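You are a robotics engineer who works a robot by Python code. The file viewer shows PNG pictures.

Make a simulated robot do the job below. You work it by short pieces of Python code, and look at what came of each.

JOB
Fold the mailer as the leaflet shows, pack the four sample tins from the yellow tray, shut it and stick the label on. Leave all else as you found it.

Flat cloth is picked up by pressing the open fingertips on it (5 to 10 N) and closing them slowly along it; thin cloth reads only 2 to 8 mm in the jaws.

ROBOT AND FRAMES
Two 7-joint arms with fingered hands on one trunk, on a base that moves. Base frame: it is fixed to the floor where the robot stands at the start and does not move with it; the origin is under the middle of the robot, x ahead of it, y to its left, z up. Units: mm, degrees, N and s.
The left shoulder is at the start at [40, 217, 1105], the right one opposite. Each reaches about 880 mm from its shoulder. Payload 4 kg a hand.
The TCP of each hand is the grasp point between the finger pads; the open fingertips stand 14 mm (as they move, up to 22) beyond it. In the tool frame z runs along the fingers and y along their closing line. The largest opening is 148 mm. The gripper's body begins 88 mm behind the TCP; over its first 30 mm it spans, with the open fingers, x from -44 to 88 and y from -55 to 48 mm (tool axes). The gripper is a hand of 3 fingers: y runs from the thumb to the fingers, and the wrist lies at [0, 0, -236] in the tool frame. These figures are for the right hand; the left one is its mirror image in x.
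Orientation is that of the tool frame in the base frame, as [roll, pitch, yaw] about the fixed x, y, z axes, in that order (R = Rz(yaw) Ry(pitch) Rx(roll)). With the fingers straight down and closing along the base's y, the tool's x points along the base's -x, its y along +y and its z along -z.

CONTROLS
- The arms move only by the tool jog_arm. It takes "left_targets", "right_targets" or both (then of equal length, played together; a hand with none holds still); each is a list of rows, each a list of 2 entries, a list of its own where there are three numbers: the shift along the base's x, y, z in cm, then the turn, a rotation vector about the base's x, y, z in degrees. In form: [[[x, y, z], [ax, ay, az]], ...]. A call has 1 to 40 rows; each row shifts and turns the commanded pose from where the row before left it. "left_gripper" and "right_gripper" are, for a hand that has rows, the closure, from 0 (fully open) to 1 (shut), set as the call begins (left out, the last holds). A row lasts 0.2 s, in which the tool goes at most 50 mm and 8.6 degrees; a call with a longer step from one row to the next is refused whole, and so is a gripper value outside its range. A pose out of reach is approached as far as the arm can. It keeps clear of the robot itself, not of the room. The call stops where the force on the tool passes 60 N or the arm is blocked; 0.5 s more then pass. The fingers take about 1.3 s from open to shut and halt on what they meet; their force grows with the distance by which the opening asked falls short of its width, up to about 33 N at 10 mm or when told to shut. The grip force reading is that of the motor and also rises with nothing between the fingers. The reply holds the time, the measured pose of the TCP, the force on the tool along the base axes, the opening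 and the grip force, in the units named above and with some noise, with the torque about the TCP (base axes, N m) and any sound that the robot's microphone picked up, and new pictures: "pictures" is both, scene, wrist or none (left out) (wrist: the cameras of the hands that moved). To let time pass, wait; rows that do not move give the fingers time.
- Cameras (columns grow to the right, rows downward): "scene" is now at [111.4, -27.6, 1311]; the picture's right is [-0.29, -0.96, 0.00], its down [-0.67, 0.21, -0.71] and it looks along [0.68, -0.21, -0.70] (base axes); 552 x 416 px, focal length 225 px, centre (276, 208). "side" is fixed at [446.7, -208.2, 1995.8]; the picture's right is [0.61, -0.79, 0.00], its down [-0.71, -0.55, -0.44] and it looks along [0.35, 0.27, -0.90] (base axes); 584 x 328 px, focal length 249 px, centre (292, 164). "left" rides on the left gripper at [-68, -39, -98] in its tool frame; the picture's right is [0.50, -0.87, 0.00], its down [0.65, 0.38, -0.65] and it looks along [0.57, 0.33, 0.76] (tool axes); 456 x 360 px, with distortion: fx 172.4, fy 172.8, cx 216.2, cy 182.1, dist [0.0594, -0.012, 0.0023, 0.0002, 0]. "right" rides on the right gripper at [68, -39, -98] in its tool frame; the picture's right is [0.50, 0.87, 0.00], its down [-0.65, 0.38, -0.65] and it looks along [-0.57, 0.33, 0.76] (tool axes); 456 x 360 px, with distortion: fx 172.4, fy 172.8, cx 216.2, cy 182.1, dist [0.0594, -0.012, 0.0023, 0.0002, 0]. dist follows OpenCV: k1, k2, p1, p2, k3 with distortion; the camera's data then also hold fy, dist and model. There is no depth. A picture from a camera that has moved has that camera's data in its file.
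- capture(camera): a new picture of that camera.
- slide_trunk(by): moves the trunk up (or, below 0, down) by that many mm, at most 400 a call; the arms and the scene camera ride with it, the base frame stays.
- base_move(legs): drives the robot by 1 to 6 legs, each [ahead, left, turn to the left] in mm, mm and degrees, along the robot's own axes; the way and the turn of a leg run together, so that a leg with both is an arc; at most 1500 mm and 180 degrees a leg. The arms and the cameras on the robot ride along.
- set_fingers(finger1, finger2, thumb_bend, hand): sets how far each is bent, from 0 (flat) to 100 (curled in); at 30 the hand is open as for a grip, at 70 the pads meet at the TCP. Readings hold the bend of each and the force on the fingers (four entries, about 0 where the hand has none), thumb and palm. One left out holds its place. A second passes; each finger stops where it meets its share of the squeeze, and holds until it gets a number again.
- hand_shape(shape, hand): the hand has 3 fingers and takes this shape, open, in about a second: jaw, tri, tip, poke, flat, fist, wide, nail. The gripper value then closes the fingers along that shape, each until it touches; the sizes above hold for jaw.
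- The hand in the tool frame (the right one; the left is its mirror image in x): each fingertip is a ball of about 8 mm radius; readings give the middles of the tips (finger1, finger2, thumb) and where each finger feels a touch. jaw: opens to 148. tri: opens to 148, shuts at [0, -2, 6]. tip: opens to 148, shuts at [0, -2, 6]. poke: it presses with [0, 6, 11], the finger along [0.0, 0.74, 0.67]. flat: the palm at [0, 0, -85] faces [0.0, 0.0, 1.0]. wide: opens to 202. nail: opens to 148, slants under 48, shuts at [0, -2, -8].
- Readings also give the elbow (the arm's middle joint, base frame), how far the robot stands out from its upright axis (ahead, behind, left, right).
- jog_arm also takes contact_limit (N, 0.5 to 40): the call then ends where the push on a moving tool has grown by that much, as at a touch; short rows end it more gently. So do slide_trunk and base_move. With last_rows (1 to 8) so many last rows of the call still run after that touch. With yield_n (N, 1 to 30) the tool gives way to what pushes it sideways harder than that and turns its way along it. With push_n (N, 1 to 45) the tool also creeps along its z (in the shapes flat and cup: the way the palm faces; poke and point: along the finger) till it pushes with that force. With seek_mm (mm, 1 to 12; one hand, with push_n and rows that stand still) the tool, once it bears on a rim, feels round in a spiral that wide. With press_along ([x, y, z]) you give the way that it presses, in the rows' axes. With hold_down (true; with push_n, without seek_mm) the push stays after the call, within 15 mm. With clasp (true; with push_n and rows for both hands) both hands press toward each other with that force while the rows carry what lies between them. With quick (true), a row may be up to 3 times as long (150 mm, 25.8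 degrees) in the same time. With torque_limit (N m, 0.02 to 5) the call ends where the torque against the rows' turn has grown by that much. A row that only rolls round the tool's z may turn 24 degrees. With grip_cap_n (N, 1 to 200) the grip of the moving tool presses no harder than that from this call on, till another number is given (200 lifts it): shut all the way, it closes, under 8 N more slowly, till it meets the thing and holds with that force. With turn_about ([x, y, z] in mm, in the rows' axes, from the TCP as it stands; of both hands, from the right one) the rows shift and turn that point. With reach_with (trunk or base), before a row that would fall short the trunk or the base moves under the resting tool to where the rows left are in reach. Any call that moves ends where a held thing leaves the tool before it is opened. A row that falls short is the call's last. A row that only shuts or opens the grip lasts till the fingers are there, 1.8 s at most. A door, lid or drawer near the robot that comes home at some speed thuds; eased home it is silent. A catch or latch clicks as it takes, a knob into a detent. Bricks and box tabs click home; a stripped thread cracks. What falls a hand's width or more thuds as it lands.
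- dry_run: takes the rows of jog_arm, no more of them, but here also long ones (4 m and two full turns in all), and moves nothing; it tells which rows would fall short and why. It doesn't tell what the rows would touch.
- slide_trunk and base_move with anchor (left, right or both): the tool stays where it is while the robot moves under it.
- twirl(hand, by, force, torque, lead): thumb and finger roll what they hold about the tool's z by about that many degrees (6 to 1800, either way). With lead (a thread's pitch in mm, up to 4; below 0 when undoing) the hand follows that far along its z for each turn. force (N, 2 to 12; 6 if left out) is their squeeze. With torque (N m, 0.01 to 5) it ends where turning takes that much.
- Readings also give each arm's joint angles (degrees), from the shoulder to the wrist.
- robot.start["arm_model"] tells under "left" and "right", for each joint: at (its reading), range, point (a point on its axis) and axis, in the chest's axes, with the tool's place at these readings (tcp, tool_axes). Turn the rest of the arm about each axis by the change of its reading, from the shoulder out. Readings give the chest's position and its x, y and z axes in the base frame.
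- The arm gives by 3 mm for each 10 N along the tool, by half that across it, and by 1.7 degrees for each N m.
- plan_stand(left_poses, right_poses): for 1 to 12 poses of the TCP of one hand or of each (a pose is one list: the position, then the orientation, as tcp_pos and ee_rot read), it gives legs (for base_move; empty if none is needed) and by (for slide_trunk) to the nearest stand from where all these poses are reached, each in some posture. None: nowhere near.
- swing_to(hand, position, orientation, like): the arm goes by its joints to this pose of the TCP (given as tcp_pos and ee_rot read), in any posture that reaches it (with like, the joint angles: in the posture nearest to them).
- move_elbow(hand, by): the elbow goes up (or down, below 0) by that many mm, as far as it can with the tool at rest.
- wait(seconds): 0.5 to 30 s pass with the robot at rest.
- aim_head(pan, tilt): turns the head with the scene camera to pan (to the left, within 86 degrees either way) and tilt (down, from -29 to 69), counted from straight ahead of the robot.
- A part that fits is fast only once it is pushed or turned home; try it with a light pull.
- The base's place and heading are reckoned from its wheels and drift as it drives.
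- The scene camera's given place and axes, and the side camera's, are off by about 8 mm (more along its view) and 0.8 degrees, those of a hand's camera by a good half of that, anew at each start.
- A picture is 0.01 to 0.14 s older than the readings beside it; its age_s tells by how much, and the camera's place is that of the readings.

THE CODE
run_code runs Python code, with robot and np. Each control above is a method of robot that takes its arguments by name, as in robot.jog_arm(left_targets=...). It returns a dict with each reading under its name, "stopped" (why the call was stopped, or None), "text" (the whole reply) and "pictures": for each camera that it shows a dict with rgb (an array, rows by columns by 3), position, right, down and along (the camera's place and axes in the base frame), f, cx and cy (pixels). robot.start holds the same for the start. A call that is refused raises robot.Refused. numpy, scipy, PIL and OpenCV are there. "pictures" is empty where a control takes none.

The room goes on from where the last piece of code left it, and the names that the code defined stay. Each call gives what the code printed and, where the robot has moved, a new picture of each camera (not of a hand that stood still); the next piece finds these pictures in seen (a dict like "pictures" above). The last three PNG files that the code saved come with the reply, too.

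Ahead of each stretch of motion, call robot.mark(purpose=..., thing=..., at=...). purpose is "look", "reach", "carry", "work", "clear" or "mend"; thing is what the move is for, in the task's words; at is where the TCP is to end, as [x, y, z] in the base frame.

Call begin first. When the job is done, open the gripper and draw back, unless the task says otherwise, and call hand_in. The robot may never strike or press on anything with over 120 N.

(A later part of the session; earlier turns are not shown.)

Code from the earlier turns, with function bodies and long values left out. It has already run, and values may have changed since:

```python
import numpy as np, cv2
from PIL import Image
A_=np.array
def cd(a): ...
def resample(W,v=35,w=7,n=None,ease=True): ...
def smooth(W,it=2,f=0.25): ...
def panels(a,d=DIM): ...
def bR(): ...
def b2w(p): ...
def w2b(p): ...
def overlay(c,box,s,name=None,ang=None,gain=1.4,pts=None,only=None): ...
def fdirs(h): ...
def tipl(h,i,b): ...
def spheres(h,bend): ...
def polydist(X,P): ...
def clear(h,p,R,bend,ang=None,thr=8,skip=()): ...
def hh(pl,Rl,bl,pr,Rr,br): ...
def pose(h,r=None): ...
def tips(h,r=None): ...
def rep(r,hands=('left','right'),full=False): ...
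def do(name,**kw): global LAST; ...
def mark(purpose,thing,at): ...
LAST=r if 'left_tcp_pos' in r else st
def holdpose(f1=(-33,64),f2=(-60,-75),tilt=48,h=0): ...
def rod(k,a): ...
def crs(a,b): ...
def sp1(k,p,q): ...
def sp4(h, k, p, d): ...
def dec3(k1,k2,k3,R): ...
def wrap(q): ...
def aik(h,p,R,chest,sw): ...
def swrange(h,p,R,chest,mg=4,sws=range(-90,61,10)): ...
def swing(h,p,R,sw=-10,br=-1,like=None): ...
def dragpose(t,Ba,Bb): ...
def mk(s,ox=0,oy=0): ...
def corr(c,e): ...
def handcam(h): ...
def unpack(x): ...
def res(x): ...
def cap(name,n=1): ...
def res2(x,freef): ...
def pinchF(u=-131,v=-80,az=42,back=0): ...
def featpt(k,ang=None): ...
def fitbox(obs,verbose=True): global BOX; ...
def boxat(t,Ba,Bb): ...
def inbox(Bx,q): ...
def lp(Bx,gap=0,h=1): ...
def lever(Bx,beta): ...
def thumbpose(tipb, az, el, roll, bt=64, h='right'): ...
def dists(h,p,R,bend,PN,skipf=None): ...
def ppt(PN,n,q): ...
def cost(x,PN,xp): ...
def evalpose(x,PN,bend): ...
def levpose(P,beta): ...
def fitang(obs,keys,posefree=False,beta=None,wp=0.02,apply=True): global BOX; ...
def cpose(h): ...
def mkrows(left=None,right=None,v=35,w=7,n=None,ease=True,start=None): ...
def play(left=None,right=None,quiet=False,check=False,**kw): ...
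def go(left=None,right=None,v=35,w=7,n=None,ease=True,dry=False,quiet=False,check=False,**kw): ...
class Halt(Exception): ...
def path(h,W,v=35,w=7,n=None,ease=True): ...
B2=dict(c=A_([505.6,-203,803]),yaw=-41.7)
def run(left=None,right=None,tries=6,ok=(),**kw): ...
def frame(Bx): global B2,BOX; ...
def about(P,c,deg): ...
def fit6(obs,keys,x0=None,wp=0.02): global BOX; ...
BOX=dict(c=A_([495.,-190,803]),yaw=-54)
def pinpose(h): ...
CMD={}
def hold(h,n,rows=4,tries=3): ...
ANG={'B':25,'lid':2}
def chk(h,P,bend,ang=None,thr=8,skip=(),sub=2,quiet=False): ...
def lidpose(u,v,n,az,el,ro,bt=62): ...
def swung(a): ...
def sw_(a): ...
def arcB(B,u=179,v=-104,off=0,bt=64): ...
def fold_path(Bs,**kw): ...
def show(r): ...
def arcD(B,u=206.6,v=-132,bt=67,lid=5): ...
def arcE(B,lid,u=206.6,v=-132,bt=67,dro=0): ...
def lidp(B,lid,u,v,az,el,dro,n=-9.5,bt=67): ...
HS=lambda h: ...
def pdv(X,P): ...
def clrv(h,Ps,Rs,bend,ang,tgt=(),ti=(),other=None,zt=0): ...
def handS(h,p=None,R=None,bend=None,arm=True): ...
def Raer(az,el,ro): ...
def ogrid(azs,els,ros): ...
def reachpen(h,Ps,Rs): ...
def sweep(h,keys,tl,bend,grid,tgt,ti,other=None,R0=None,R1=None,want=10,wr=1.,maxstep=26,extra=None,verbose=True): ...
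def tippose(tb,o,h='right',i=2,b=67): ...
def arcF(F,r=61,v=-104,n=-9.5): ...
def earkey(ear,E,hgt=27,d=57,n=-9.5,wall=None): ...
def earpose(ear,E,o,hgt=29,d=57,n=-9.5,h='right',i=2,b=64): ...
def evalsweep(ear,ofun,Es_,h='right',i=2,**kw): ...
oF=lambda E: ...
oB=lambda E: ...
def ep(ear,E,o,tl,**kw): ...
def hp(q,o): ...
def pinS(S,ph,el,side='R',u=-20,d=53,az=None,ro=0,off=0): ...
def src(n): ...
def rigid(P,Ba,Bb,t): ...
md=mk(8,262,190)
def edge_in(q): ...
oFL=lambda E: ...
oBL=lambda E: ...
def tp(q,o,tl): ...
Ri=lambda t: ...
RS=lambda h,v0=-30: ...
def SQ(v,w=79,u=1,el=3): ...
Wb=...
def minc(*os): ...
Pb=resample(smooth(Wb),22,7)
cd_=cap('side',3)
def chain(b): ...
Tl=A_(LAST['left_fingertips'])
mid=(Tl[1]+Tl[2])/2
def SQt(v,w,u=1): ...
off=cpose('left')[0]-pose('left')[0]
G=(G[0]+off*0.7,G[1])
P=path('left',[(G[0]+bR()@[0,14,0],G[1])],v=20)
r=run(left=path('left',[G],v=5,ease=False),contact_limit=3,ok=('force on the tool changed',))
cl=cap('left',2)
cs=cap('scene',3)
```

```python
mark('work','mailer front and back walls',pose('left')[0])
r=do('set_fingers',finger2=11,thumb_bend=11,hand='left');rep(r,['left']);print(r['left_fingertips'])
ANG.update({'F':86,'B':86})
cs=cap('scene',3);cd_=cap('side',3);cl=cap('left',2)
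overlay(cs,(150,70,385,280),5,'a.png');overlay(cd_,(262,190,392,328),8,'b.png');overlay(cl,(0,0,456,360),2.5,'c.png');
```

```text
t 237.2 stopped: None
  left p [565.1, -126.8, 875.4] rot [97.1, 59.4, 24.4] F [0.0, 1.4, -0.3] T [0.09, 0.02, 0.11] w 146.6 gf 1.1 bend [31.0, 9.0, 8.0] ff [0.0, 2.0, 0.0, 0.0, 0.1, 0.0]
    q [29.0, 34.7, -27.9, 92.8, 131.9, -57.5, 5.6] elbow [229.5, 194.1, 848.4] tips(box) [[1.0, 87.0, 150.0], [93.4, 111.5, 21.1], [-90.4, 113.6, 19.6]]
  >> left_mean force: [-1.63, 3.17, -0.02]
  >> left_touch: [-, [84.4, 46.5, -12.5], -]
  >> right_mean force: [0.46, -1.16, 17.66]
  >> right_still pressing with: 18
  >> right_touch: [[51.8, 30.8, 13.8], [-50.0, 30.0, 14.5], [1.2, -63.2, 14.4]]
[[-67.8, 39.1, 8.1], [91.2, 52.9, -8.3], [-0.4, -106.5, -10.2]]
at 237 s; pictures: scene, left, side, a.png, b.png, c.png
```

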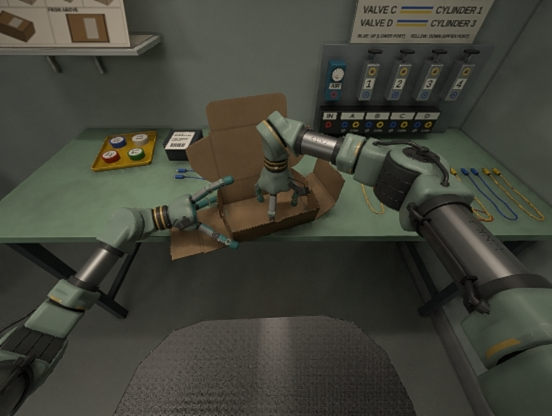

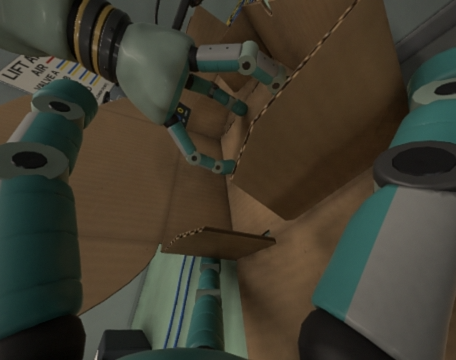

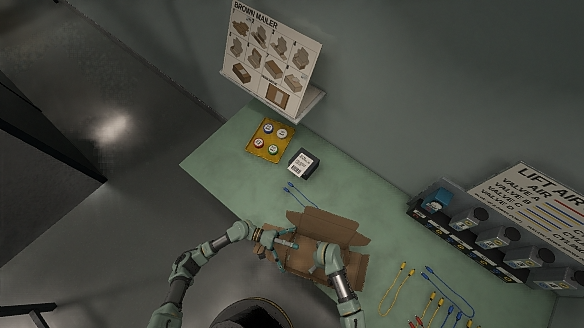

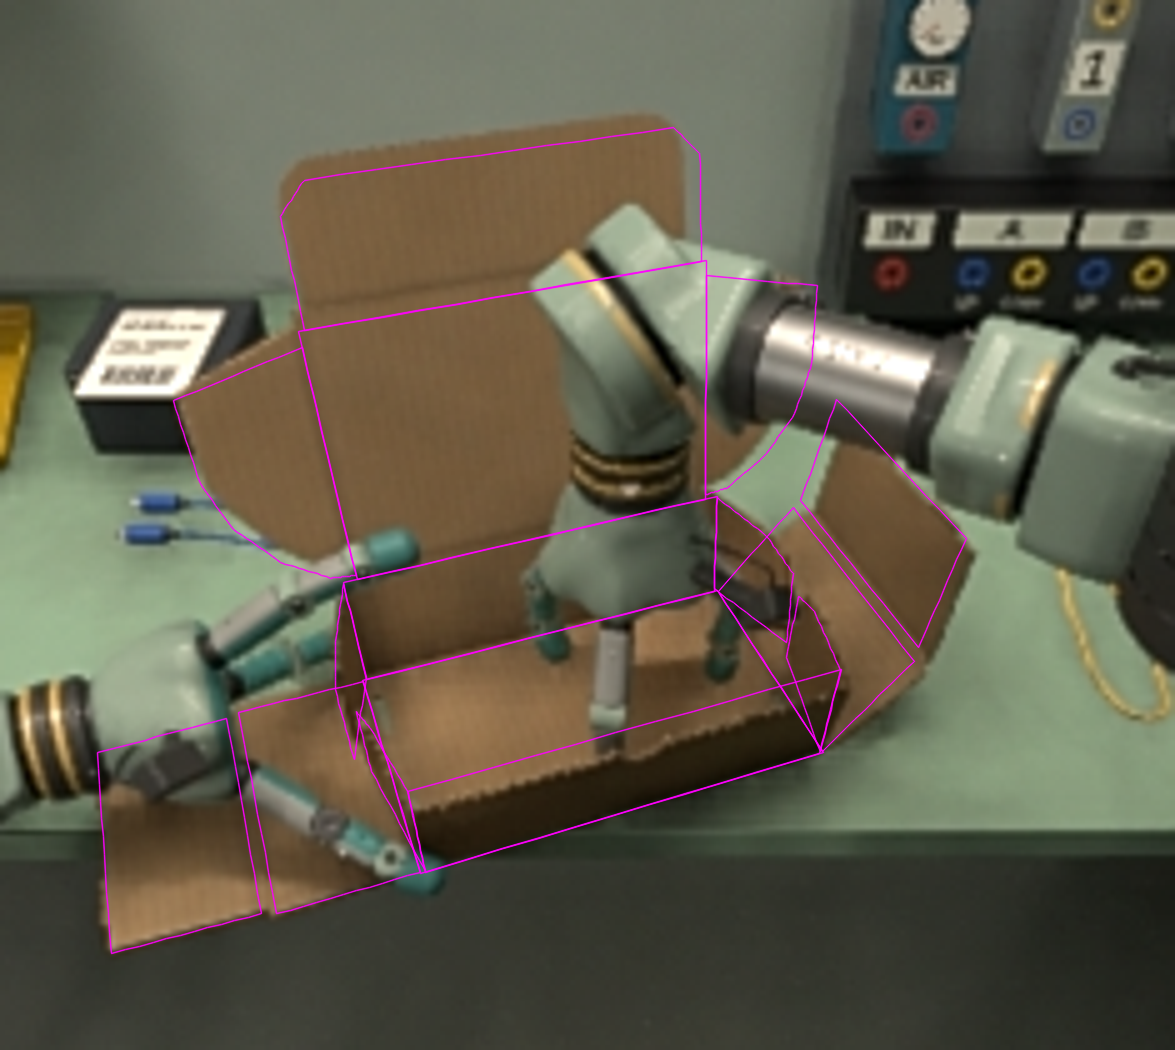

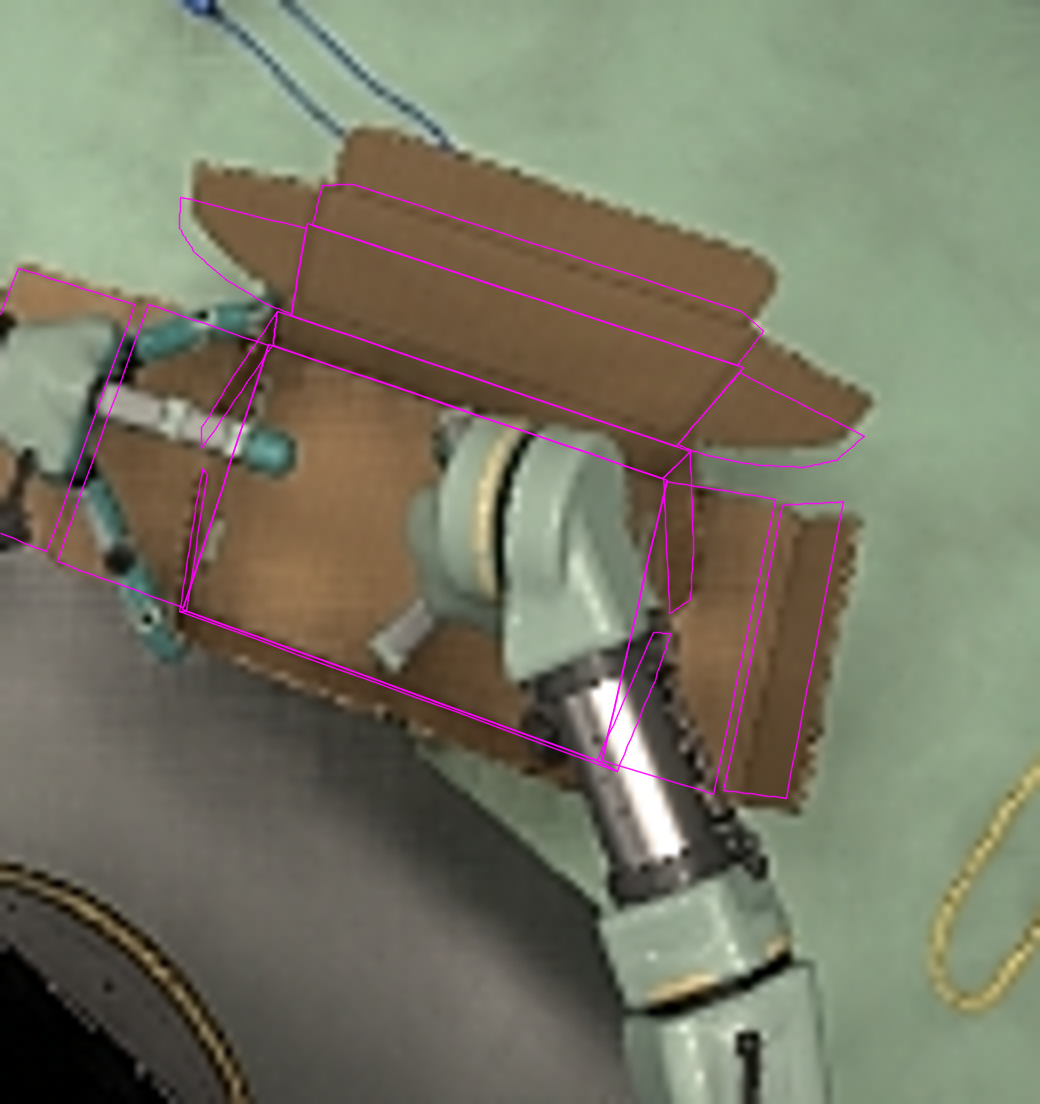

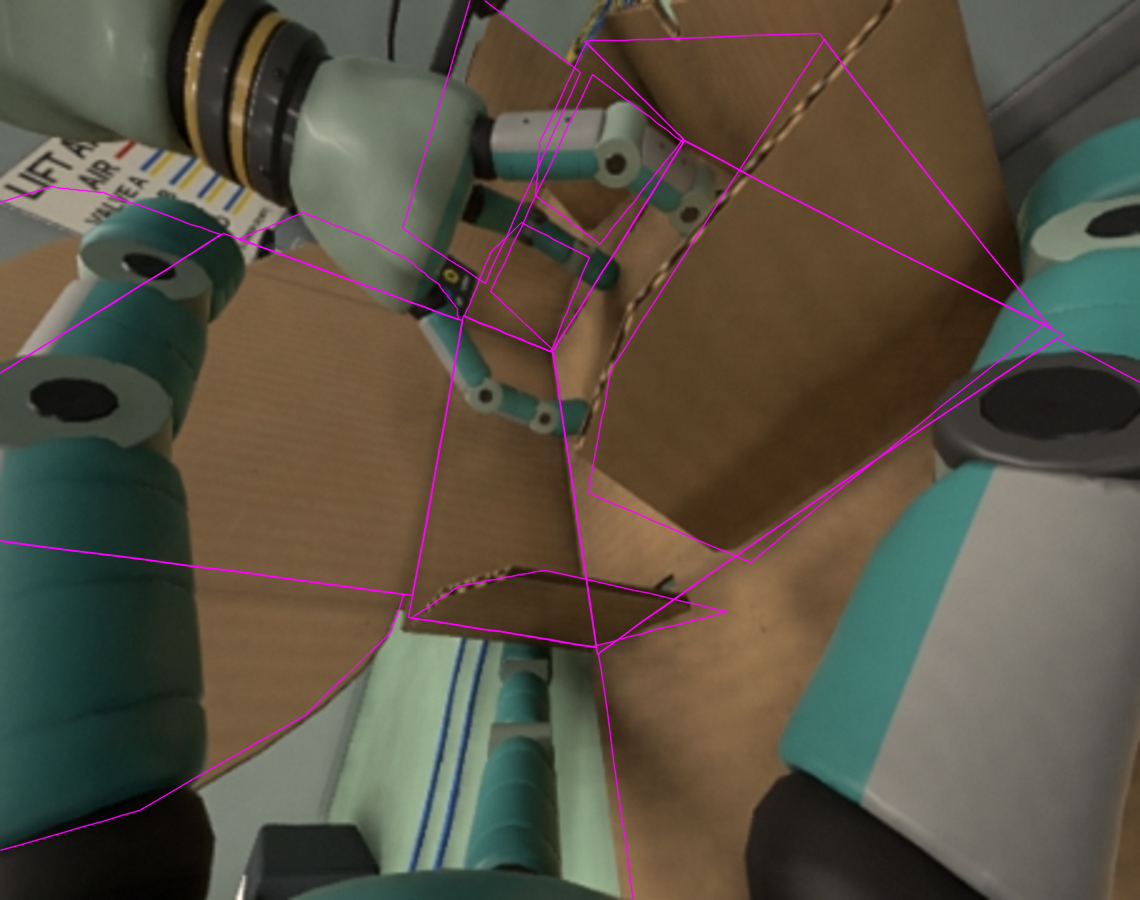

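```python
ms=mk(5,150,70)
obs=[(cs,ms,{'T_L':(300,160),'T_R':(658,114),'Ft_L':(412,812),'Ft_R':(846,690),'I_FR':(974,556),'St_FR':(922,672),'I_FL':(110,953),'I_BL':(96,752)}),
     (cd_,md,{'Df_L':(198,160),'Df_R':(874,402),'I_BR':(862,518),'I_FR':(800,815),'I_BL':(16,266)})]
x=fitang(obs,['F','B','lid','SR','IR'],posefree=False);frame(B2)
def ctc(S,ph,d=55,side='R',n=-9.3):
    t=-1 if side=='R' else 1;return ppt(panels({**ANG,'S'+side:S,'I'+side:ph}),'I'+side,[0,t*(201.8+d),n])
def rollp(q,r,el=90,side='R'):
    R=Raer(90 if side=='R' else -90,el,0);return b2w(q)-R@A_([0,r/2,6.]),R
for S,ph in ((ANG['SR'],ANG['IR']),(60,30),(75,30),(90,30),(90,45),(90,60),(90,75),(90,90),(90,105),(90,120),(90,135),(90,150),(90,165),(90,180)):
    q=ctc(S,ph);print(S,ph,q.round(1),{k:v for k,v in clear('right',*rollp(q,60),(42,42,42),{**ANG,'SR':S,'IR':ph,'F':90 if S==90 and ph>45 else ANG['F'],'B':90 if S==90 and ph>45 else ANG['B'],'FR':90,'BR':90},thr=9).items() if 'tip' not in k or 'IR' not in k},hh(*pose('left'),(31,10,10),*rollp(q,60),(42,42,42))[0])
```

```text
{'F': 76.7, 'B': 77.5, 'lid': 1.8, 'SR': 35.9, 'IR': 44.1} dpose [-0.   0.  -0.2  0. ] rms 0.6
35.9 44.1 [   0.  -202.8  102.7] {'IR:f0.1': -0.1, 'IR:f0.2': -3.3, 'IR:f1.1': -0.1, 'IR:f1.2': -3.3} 279
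60 30 [   0.  -168.2  127. ] {'IR:f0.1': 3.1, 'IR:f0.2': -0.1, 'IR:f1.1': 3.1, 'IR:f1.2': -0.1} 245
75 30 [   0.  -133.7  135.3] {'IR:f0.1': 8.3, 'IR:f0.2': -0.1, 'IR:f1.1': 8.3, 'IR:f1.2': -0.1} 211
90 30 [  0.  -98.2 134.3] {'IR:f0.2': -0.0, 'IR:f1.2': -0.0} 177
90 45 [  0.  -84.4 127.2] {'IR:f0.2': -0.0, 'IR:f1.2': -0.0} 163
90 60 [  0.  -72.9 116.9] {'IR:f0.2': -0.0, 'IR:f1.2': -0.0} 152
90 75 [  0.  -64.3 104. ] {'IR:f0.2': -0.0, 'IR:f1.2': -0.0} 144
90 90 [  0.  -59.3  89.5] {'IR:f0.2': -0.0, 'IR:f1.2': -0.0} 140
90 105 [  0.  -58.2  74.2] {'IR:f0.2': -0.0, 'IR:f1.2': -0.0} 137
90 120 [  0.  -60.9  59.2] {'IR:f0.2': -0.1, 'IR:f1.2': -0.1} 136
90 135 [  0.  -67.3  45.5] {'tuck:body-240': 8.8, 'IR:f0.2': -0.1, 'IR:f1.2': -0.1} 141
90 150 [  0.  -76.9  33.9] {'IR:f0.2': -0.2, 'IR:f1.2': -0.2} 149
90 165 [  0.  -89.   25.2] {'IR:f0.1': 6.0, 'IR:f0.2': -0.2, 'IR:f1.1': 6.0, 'IR:f1.2': -0.2} 161
90 180 [   0.  -102.9   20. ] {'base:tip0': 4.9, 'base:tip1': 4.9, 'FR:f0.0': 4.0, 'FR:f0.1': 3.4, 'FR:f0.2': 4.5, 'FR:tip0': 5.0, 'BR:f1.0': 4.0, 'BR:f1.1': 3.4, 'BR:f1.2': 4.5, 'BR:tip1': 5.0, 'SR:f0.0': 4.0, 'SR:f0.1': 5.9, 'SR:f0.2': 7.0, 'SR:tip0': 7.5, 'SR:f1.0': 4.0, 'SR:f1.1': 5.9, 'SR:f1.2': 7.0, 'SR:tip1': 7.5, 'IR:f0.0': -1.7, 'IR:f0.1': -1.4, 'IR:f0.2': -0.3, 'IR:f1.0': -1.7, 'IR:f1.1': -1.4, 'IR:f1.2': -0.3, 'table:tip0': 7.6, 'table:tip1': 7.6, 'table:tip2': 7.6} 175
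at 237 s; pictures: none, as the robot has not moved
```

```python
cs=cap('scene',5);cd_=cap('side',5);cr=cap('right',3)
a=overlay(cs,(285,145,355,230),12,None,gain=1.7);b=overlay(cs,(285,145,355,230),12,None,ang=False,gain=1.7)
Image.fromarray(np.concatenate([a,b],1)).save('a.png')
a=overlay(cd_,(325,235,380,300),15,None,gain=1.7);b=overlay(cd_,(325,235,380,300),15,None,ang=False,gain=1.7)
Image.fromarray(np.concatenate([a,b],1)).save('b.png')
overlay(cr,(0,0,456,360),2.5,'c.png',gain=1.8);
```

```text
at 237 s; pictures: a.png, b.png, c.png
```

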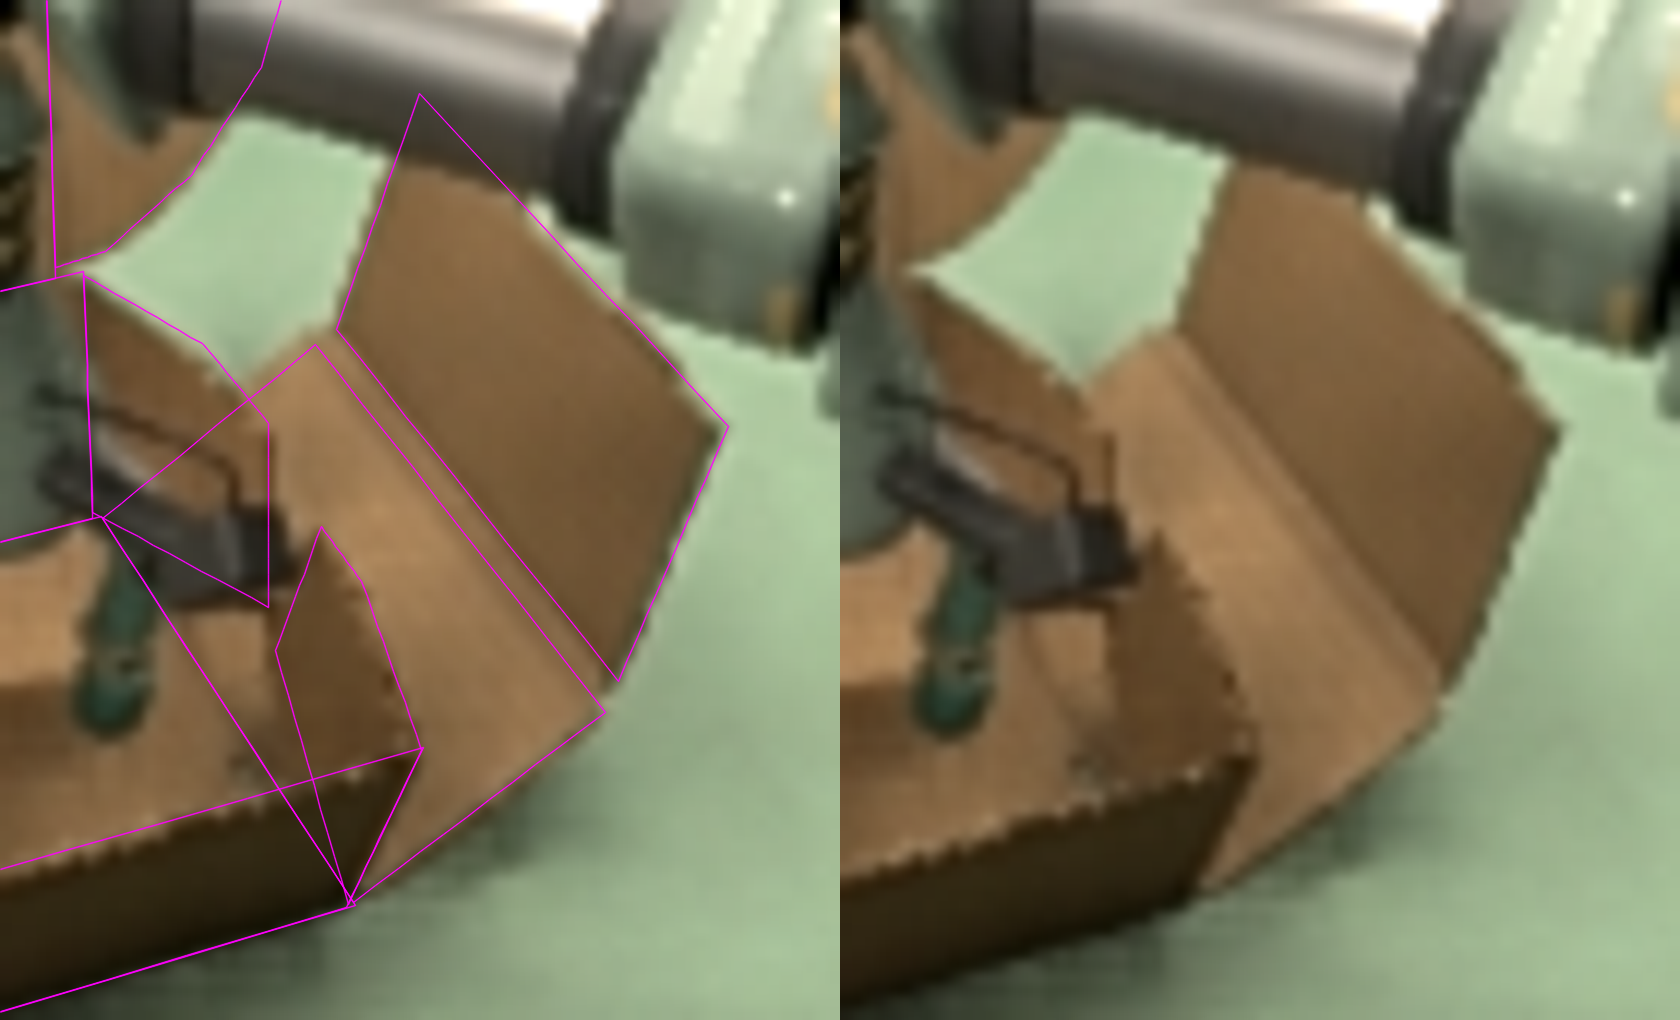

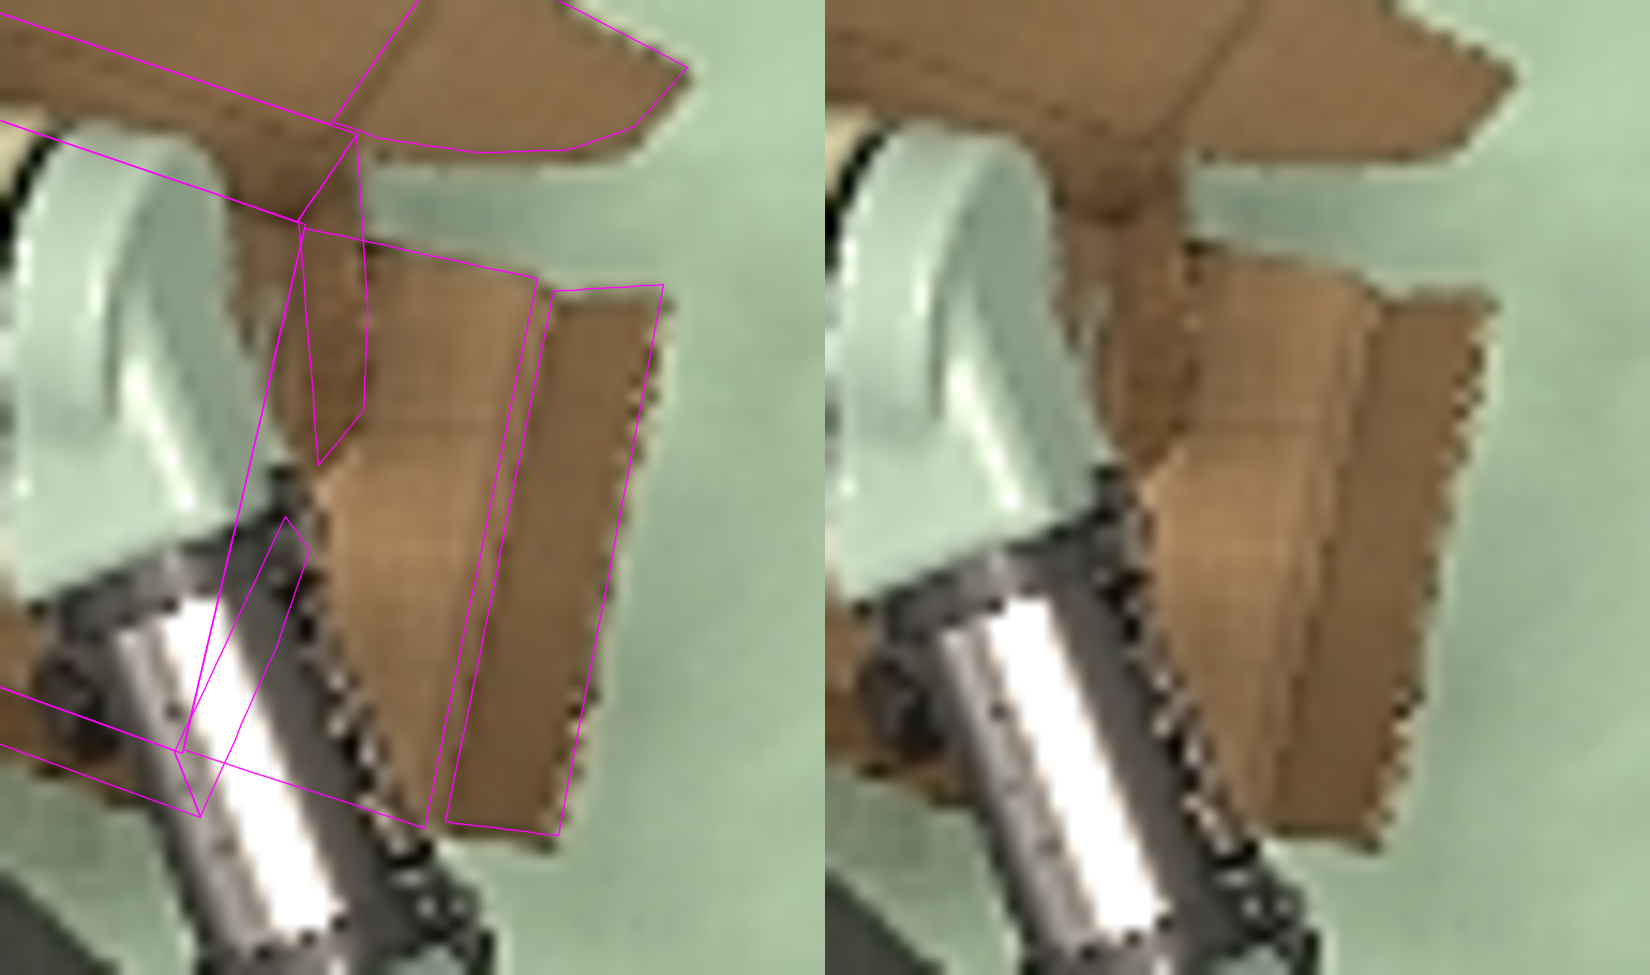

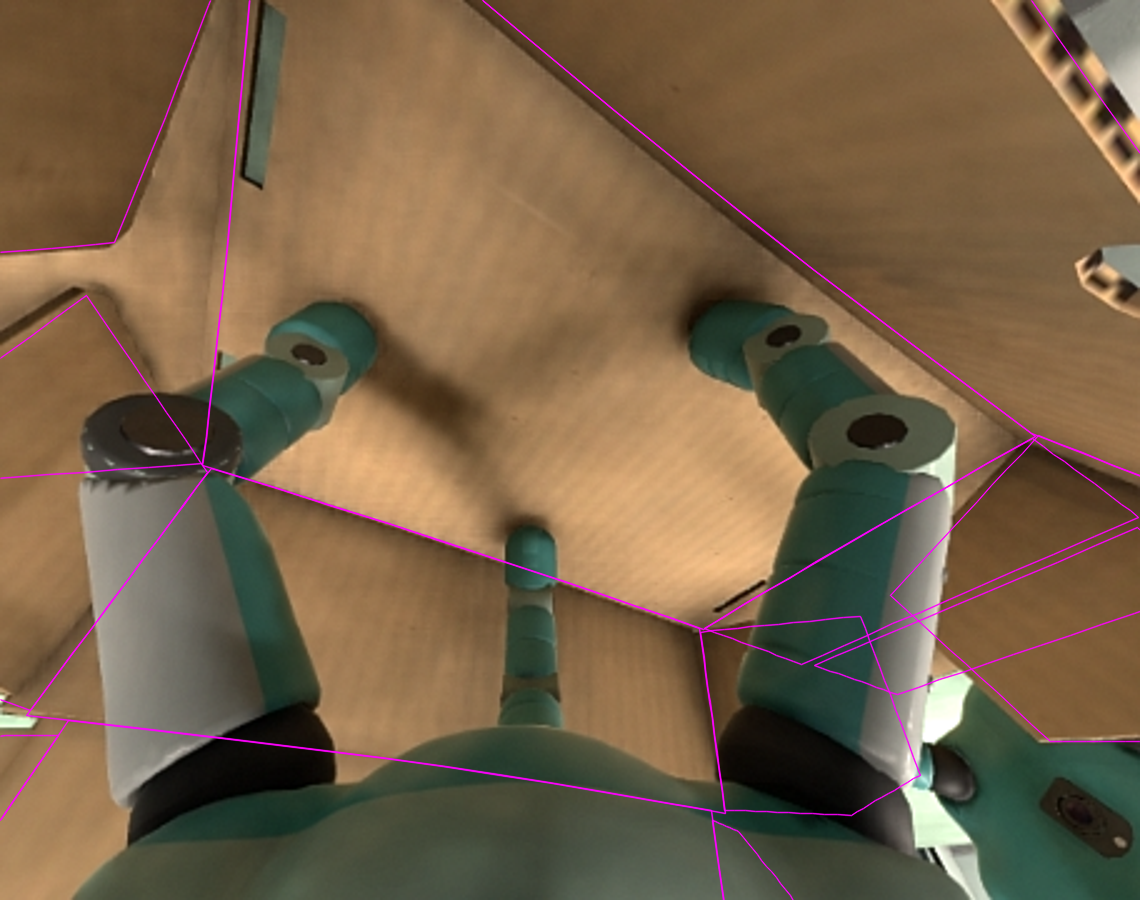

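```python
ANG.update({'SR':37,'IR':43,'FR':79,'BR':73})
pr,Rr=pose('right');CMD['right']=(pr+[0,0,-5],Rr)
q0=ctc(37,43,n=-22);print(q0)
W=[cpose('right'),(pr+[0,0,55],Rr),rollp([0,-25,120],60),rollp([0,-95,156],60),rollp([0,-205,156],60),rollp([0,-222,135],60),rollp(q0,60)]
P=resample(smooth(W),36,7)
o=chk('right',P[1:],(42,42,42),thr=14)
print(min(hh(*pose('left'),(31,10,10),*a,(42,42,42))[0] for a in P),len(P))
if minc(o)>3:
    mark('reach','mailer right inner wall',P[-1][0])
    r=run(right=P,check=True);rep(r,['left'])
    cs=cap('scene',3);cd_=cap('side',3);cl=cap('left',2)
    overlay(cs,(150,70,385,280),5,'a.png');overlay(cd_,(262,190,392,328),8,'b.png');overlay(cl,(0,0,456,360),2.5,'c.png');
```

```text
[   0.  -214.4  101.7]
  chk right 11 {'IR:f0.2': (9.4, 10.0), 'IR:f1.2': (9.4, 10.0), 'IR:f0.1': (9.6, 10.0), 'IR:f1.1': (9.6, 10.0), 'IR:tip0': (10.1, 8.5), 'IR:tip1': (10.1, 8.5), 'IR:tip2': (13.8, 4.5)}
72 12
t 240.9 stopped: None
  right p [671.1, -453.6, 906.8] rot [-179.8, 0.1, -161.7] F [-0.1, 0.2, 0.9] T [0.0, -0.02, 0.03] w 102.2 gf 0.1 bend [42.0, 42.0, 43.0] ff [0.0, 0.0, 0.1, 0.1, 0.0, 0.1]
    q [95.1, 23.2, -93.8, 50.2, -121.7, 111.3, 62.3] elbow [400.5, -555.5, 1135.7] tips(box) [[-52.9, -213.6, 97.4], [51.8, -213.7, 97.7], [-0.6, -302.6, 97.8]]
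  >> left_touch: [-, [84.5, 46.8, -8.7], [2.5, -91.8, -8.8]]
  >> right joints allow a turn about the tool's z of: [120.0, -230.0]
   cmd-meas right [ 0.8 -0.7  3.9] 0.2
t 240.9 stopped: None
  left p [564.7, -128.1, 874.5] rot [96.6, 59.4, 23.8] F [-0.4, -0.4, 0.0] T [0.02, 0.04, 0.01] w 139.4 gf 1.8 bend [31.0, 10.0, 6.0] ff [0.0, 1.7, 0.0, 0.0, 1.9, 0.1]
    q [28.9, 34.6, -27.8, 92.8, 132.2, -57.8, 5.4] elbow [226.5, 195.8, 850.3] tips(box) [[0.2, 86.2, 149.2], [92.6, 108.2, 21.5], [-85.3, 106.7, 21.0]]
  >> left_touch: [-, [84.5, 46.8, -8.7], [2.5, -91.8, -8.8]]
  >> right joints allow a turn about the tool's z of: [120.0, -230.0]
at 241 s; pictures: scene, right, left, side, a.png, b.png, c.png
```

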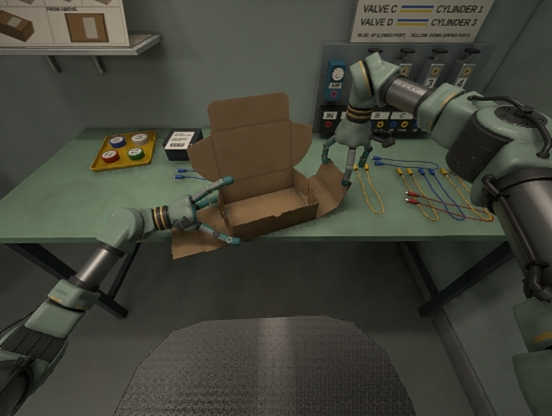

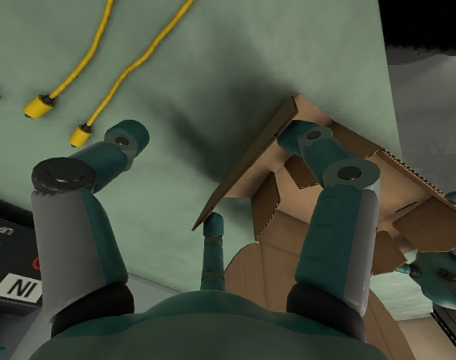

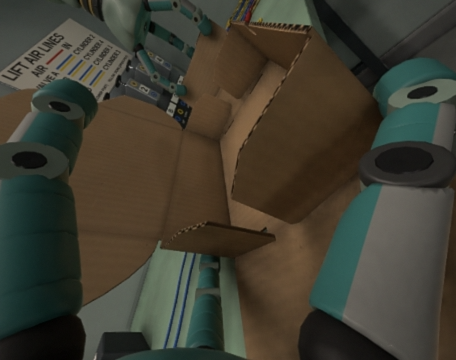

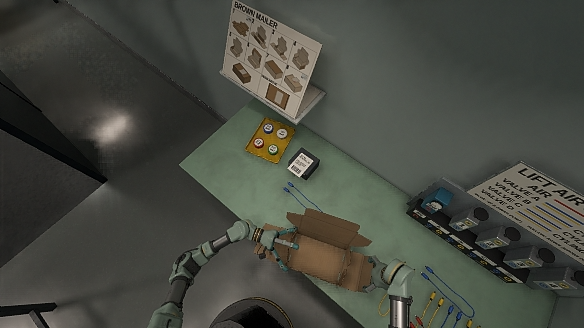

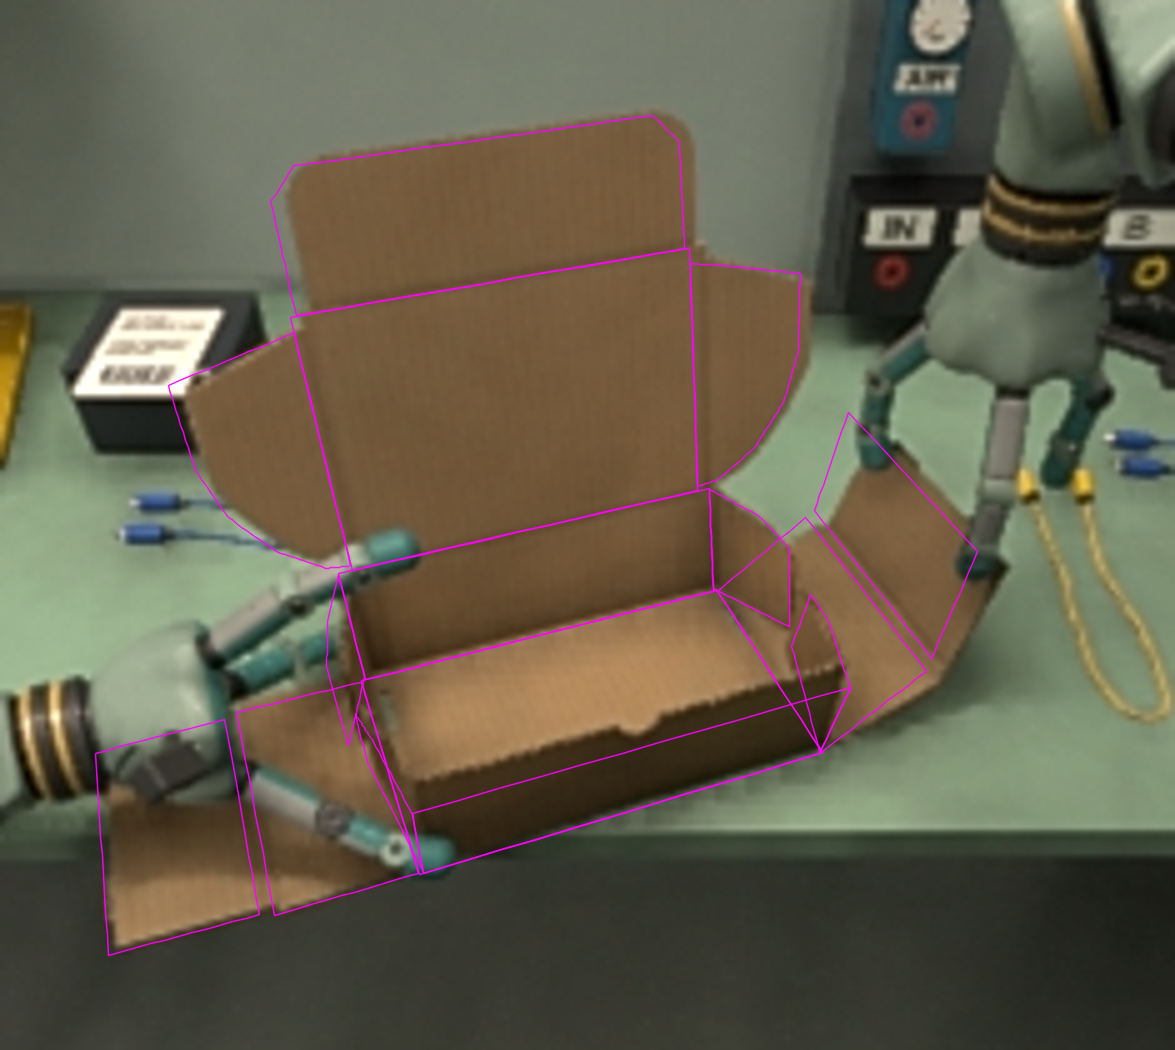

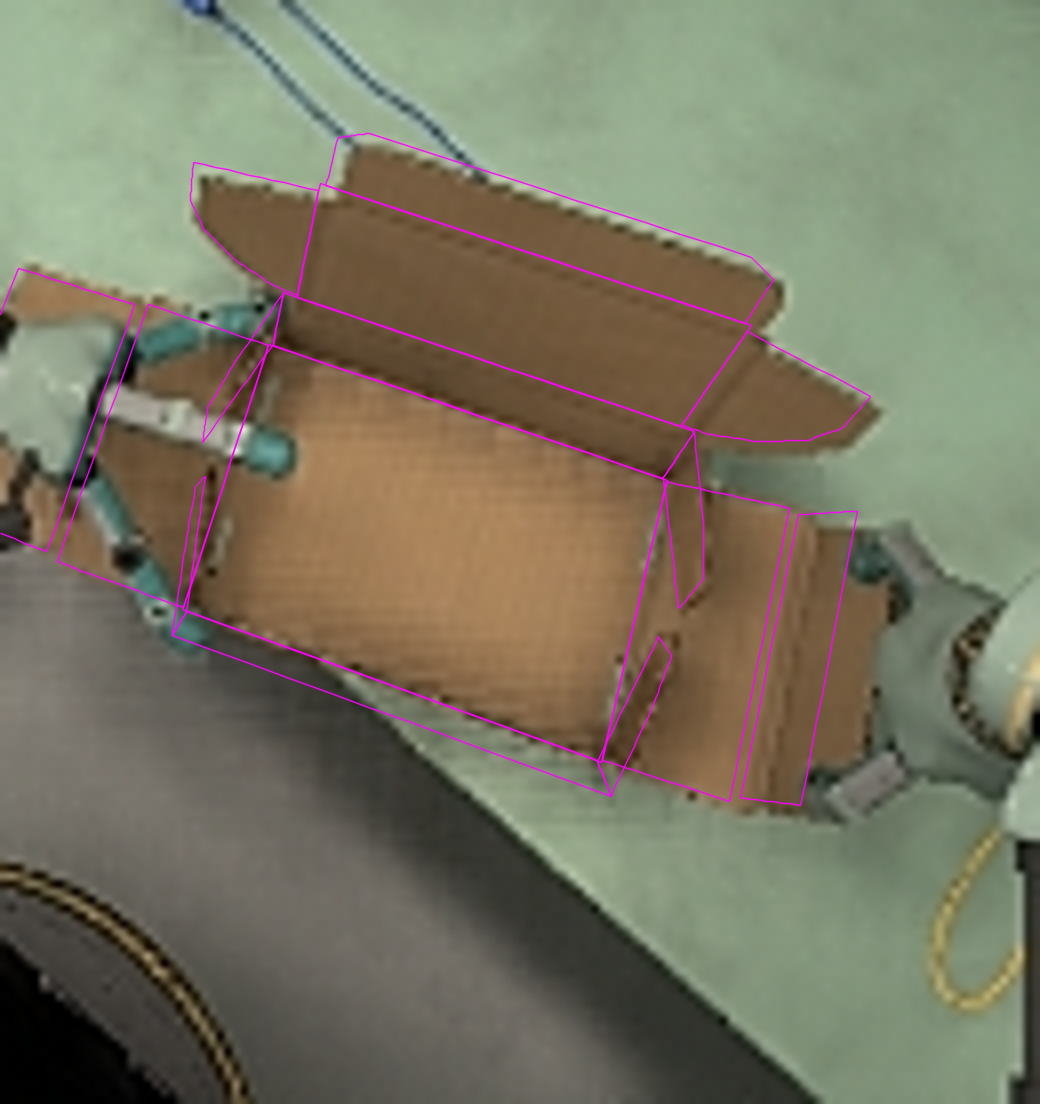

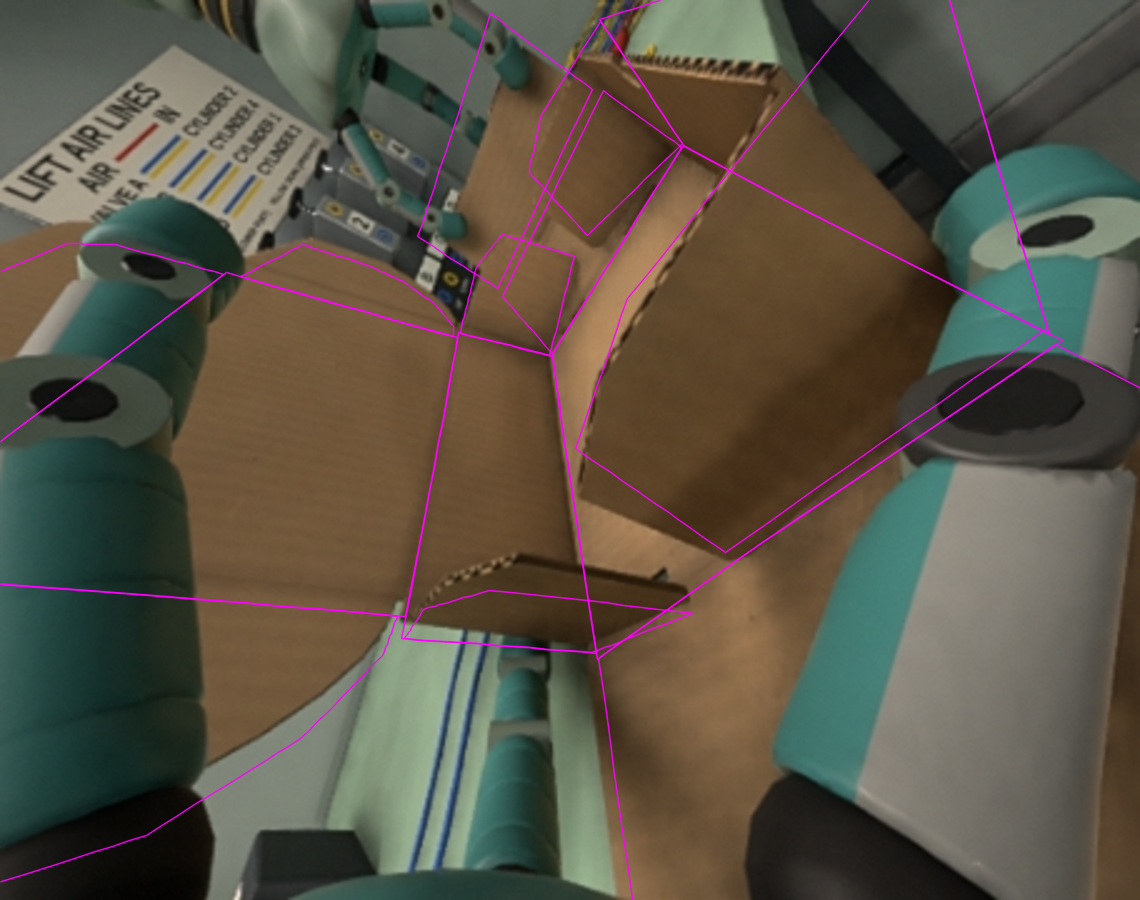

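```python
cr=cap('right',3)
obs=[(cs,ms,{'T_L':(310,160),'T_R':(668,112),'Ft_L':(413,782),'Ft_R':(843,660),'I_FR':(1006,570),'St_FR':(940,686),'I_FL':(116,948),'I_BL':(106,752),'Df_R':(812,285)}),
     (cd_,md,{'Df_L':(202,177),'Df_R':(884,412),'I_BL':(22,266)}),
     (cr,mk(1),{'I_FR':(295.5,95),'I_BR':(193,230)})]
x=fitang(obs,['F','B','lid','SR','IR'],posefree=True);frame(BOX);print(BOX,w2b(tips('right')),w2b(tips('left')))
print(ppt(panels(ANG),'IR',[0,-277.8,0]))
overlay(cs,(150,70,385,280),5,'a.png');overlay(cr,(0,0,456,360),2.5,'c.png',gain=1.6);overlay(cl,(0,0,456,360),2.5,'b.png',gain=1.6);
```

```text
{'F': 92.0, 'B': 80.1, 'lid': -1.2, 'SR': 25.2, 'IR': 36.9} dpose [-0.3 -5.6 -0.4  0. ] rms 1.46
{'c': array([ 594.7, -227.8,  803. ]), 'yaw': np.float64(17.975134245272084)} [[ -49.6 -208.7   97.4]
 [  55.1 -208.1   97.7]
 [   3.3 -297.3   97.8]] [[  1.6  91.5 149.2]
 [ 93.9 114.   21.5]
 [-84.  111.4  21. ]]
[   0.  -228.2  104.1]
at 241 s; pictures: a.png, c.png, b.png
```

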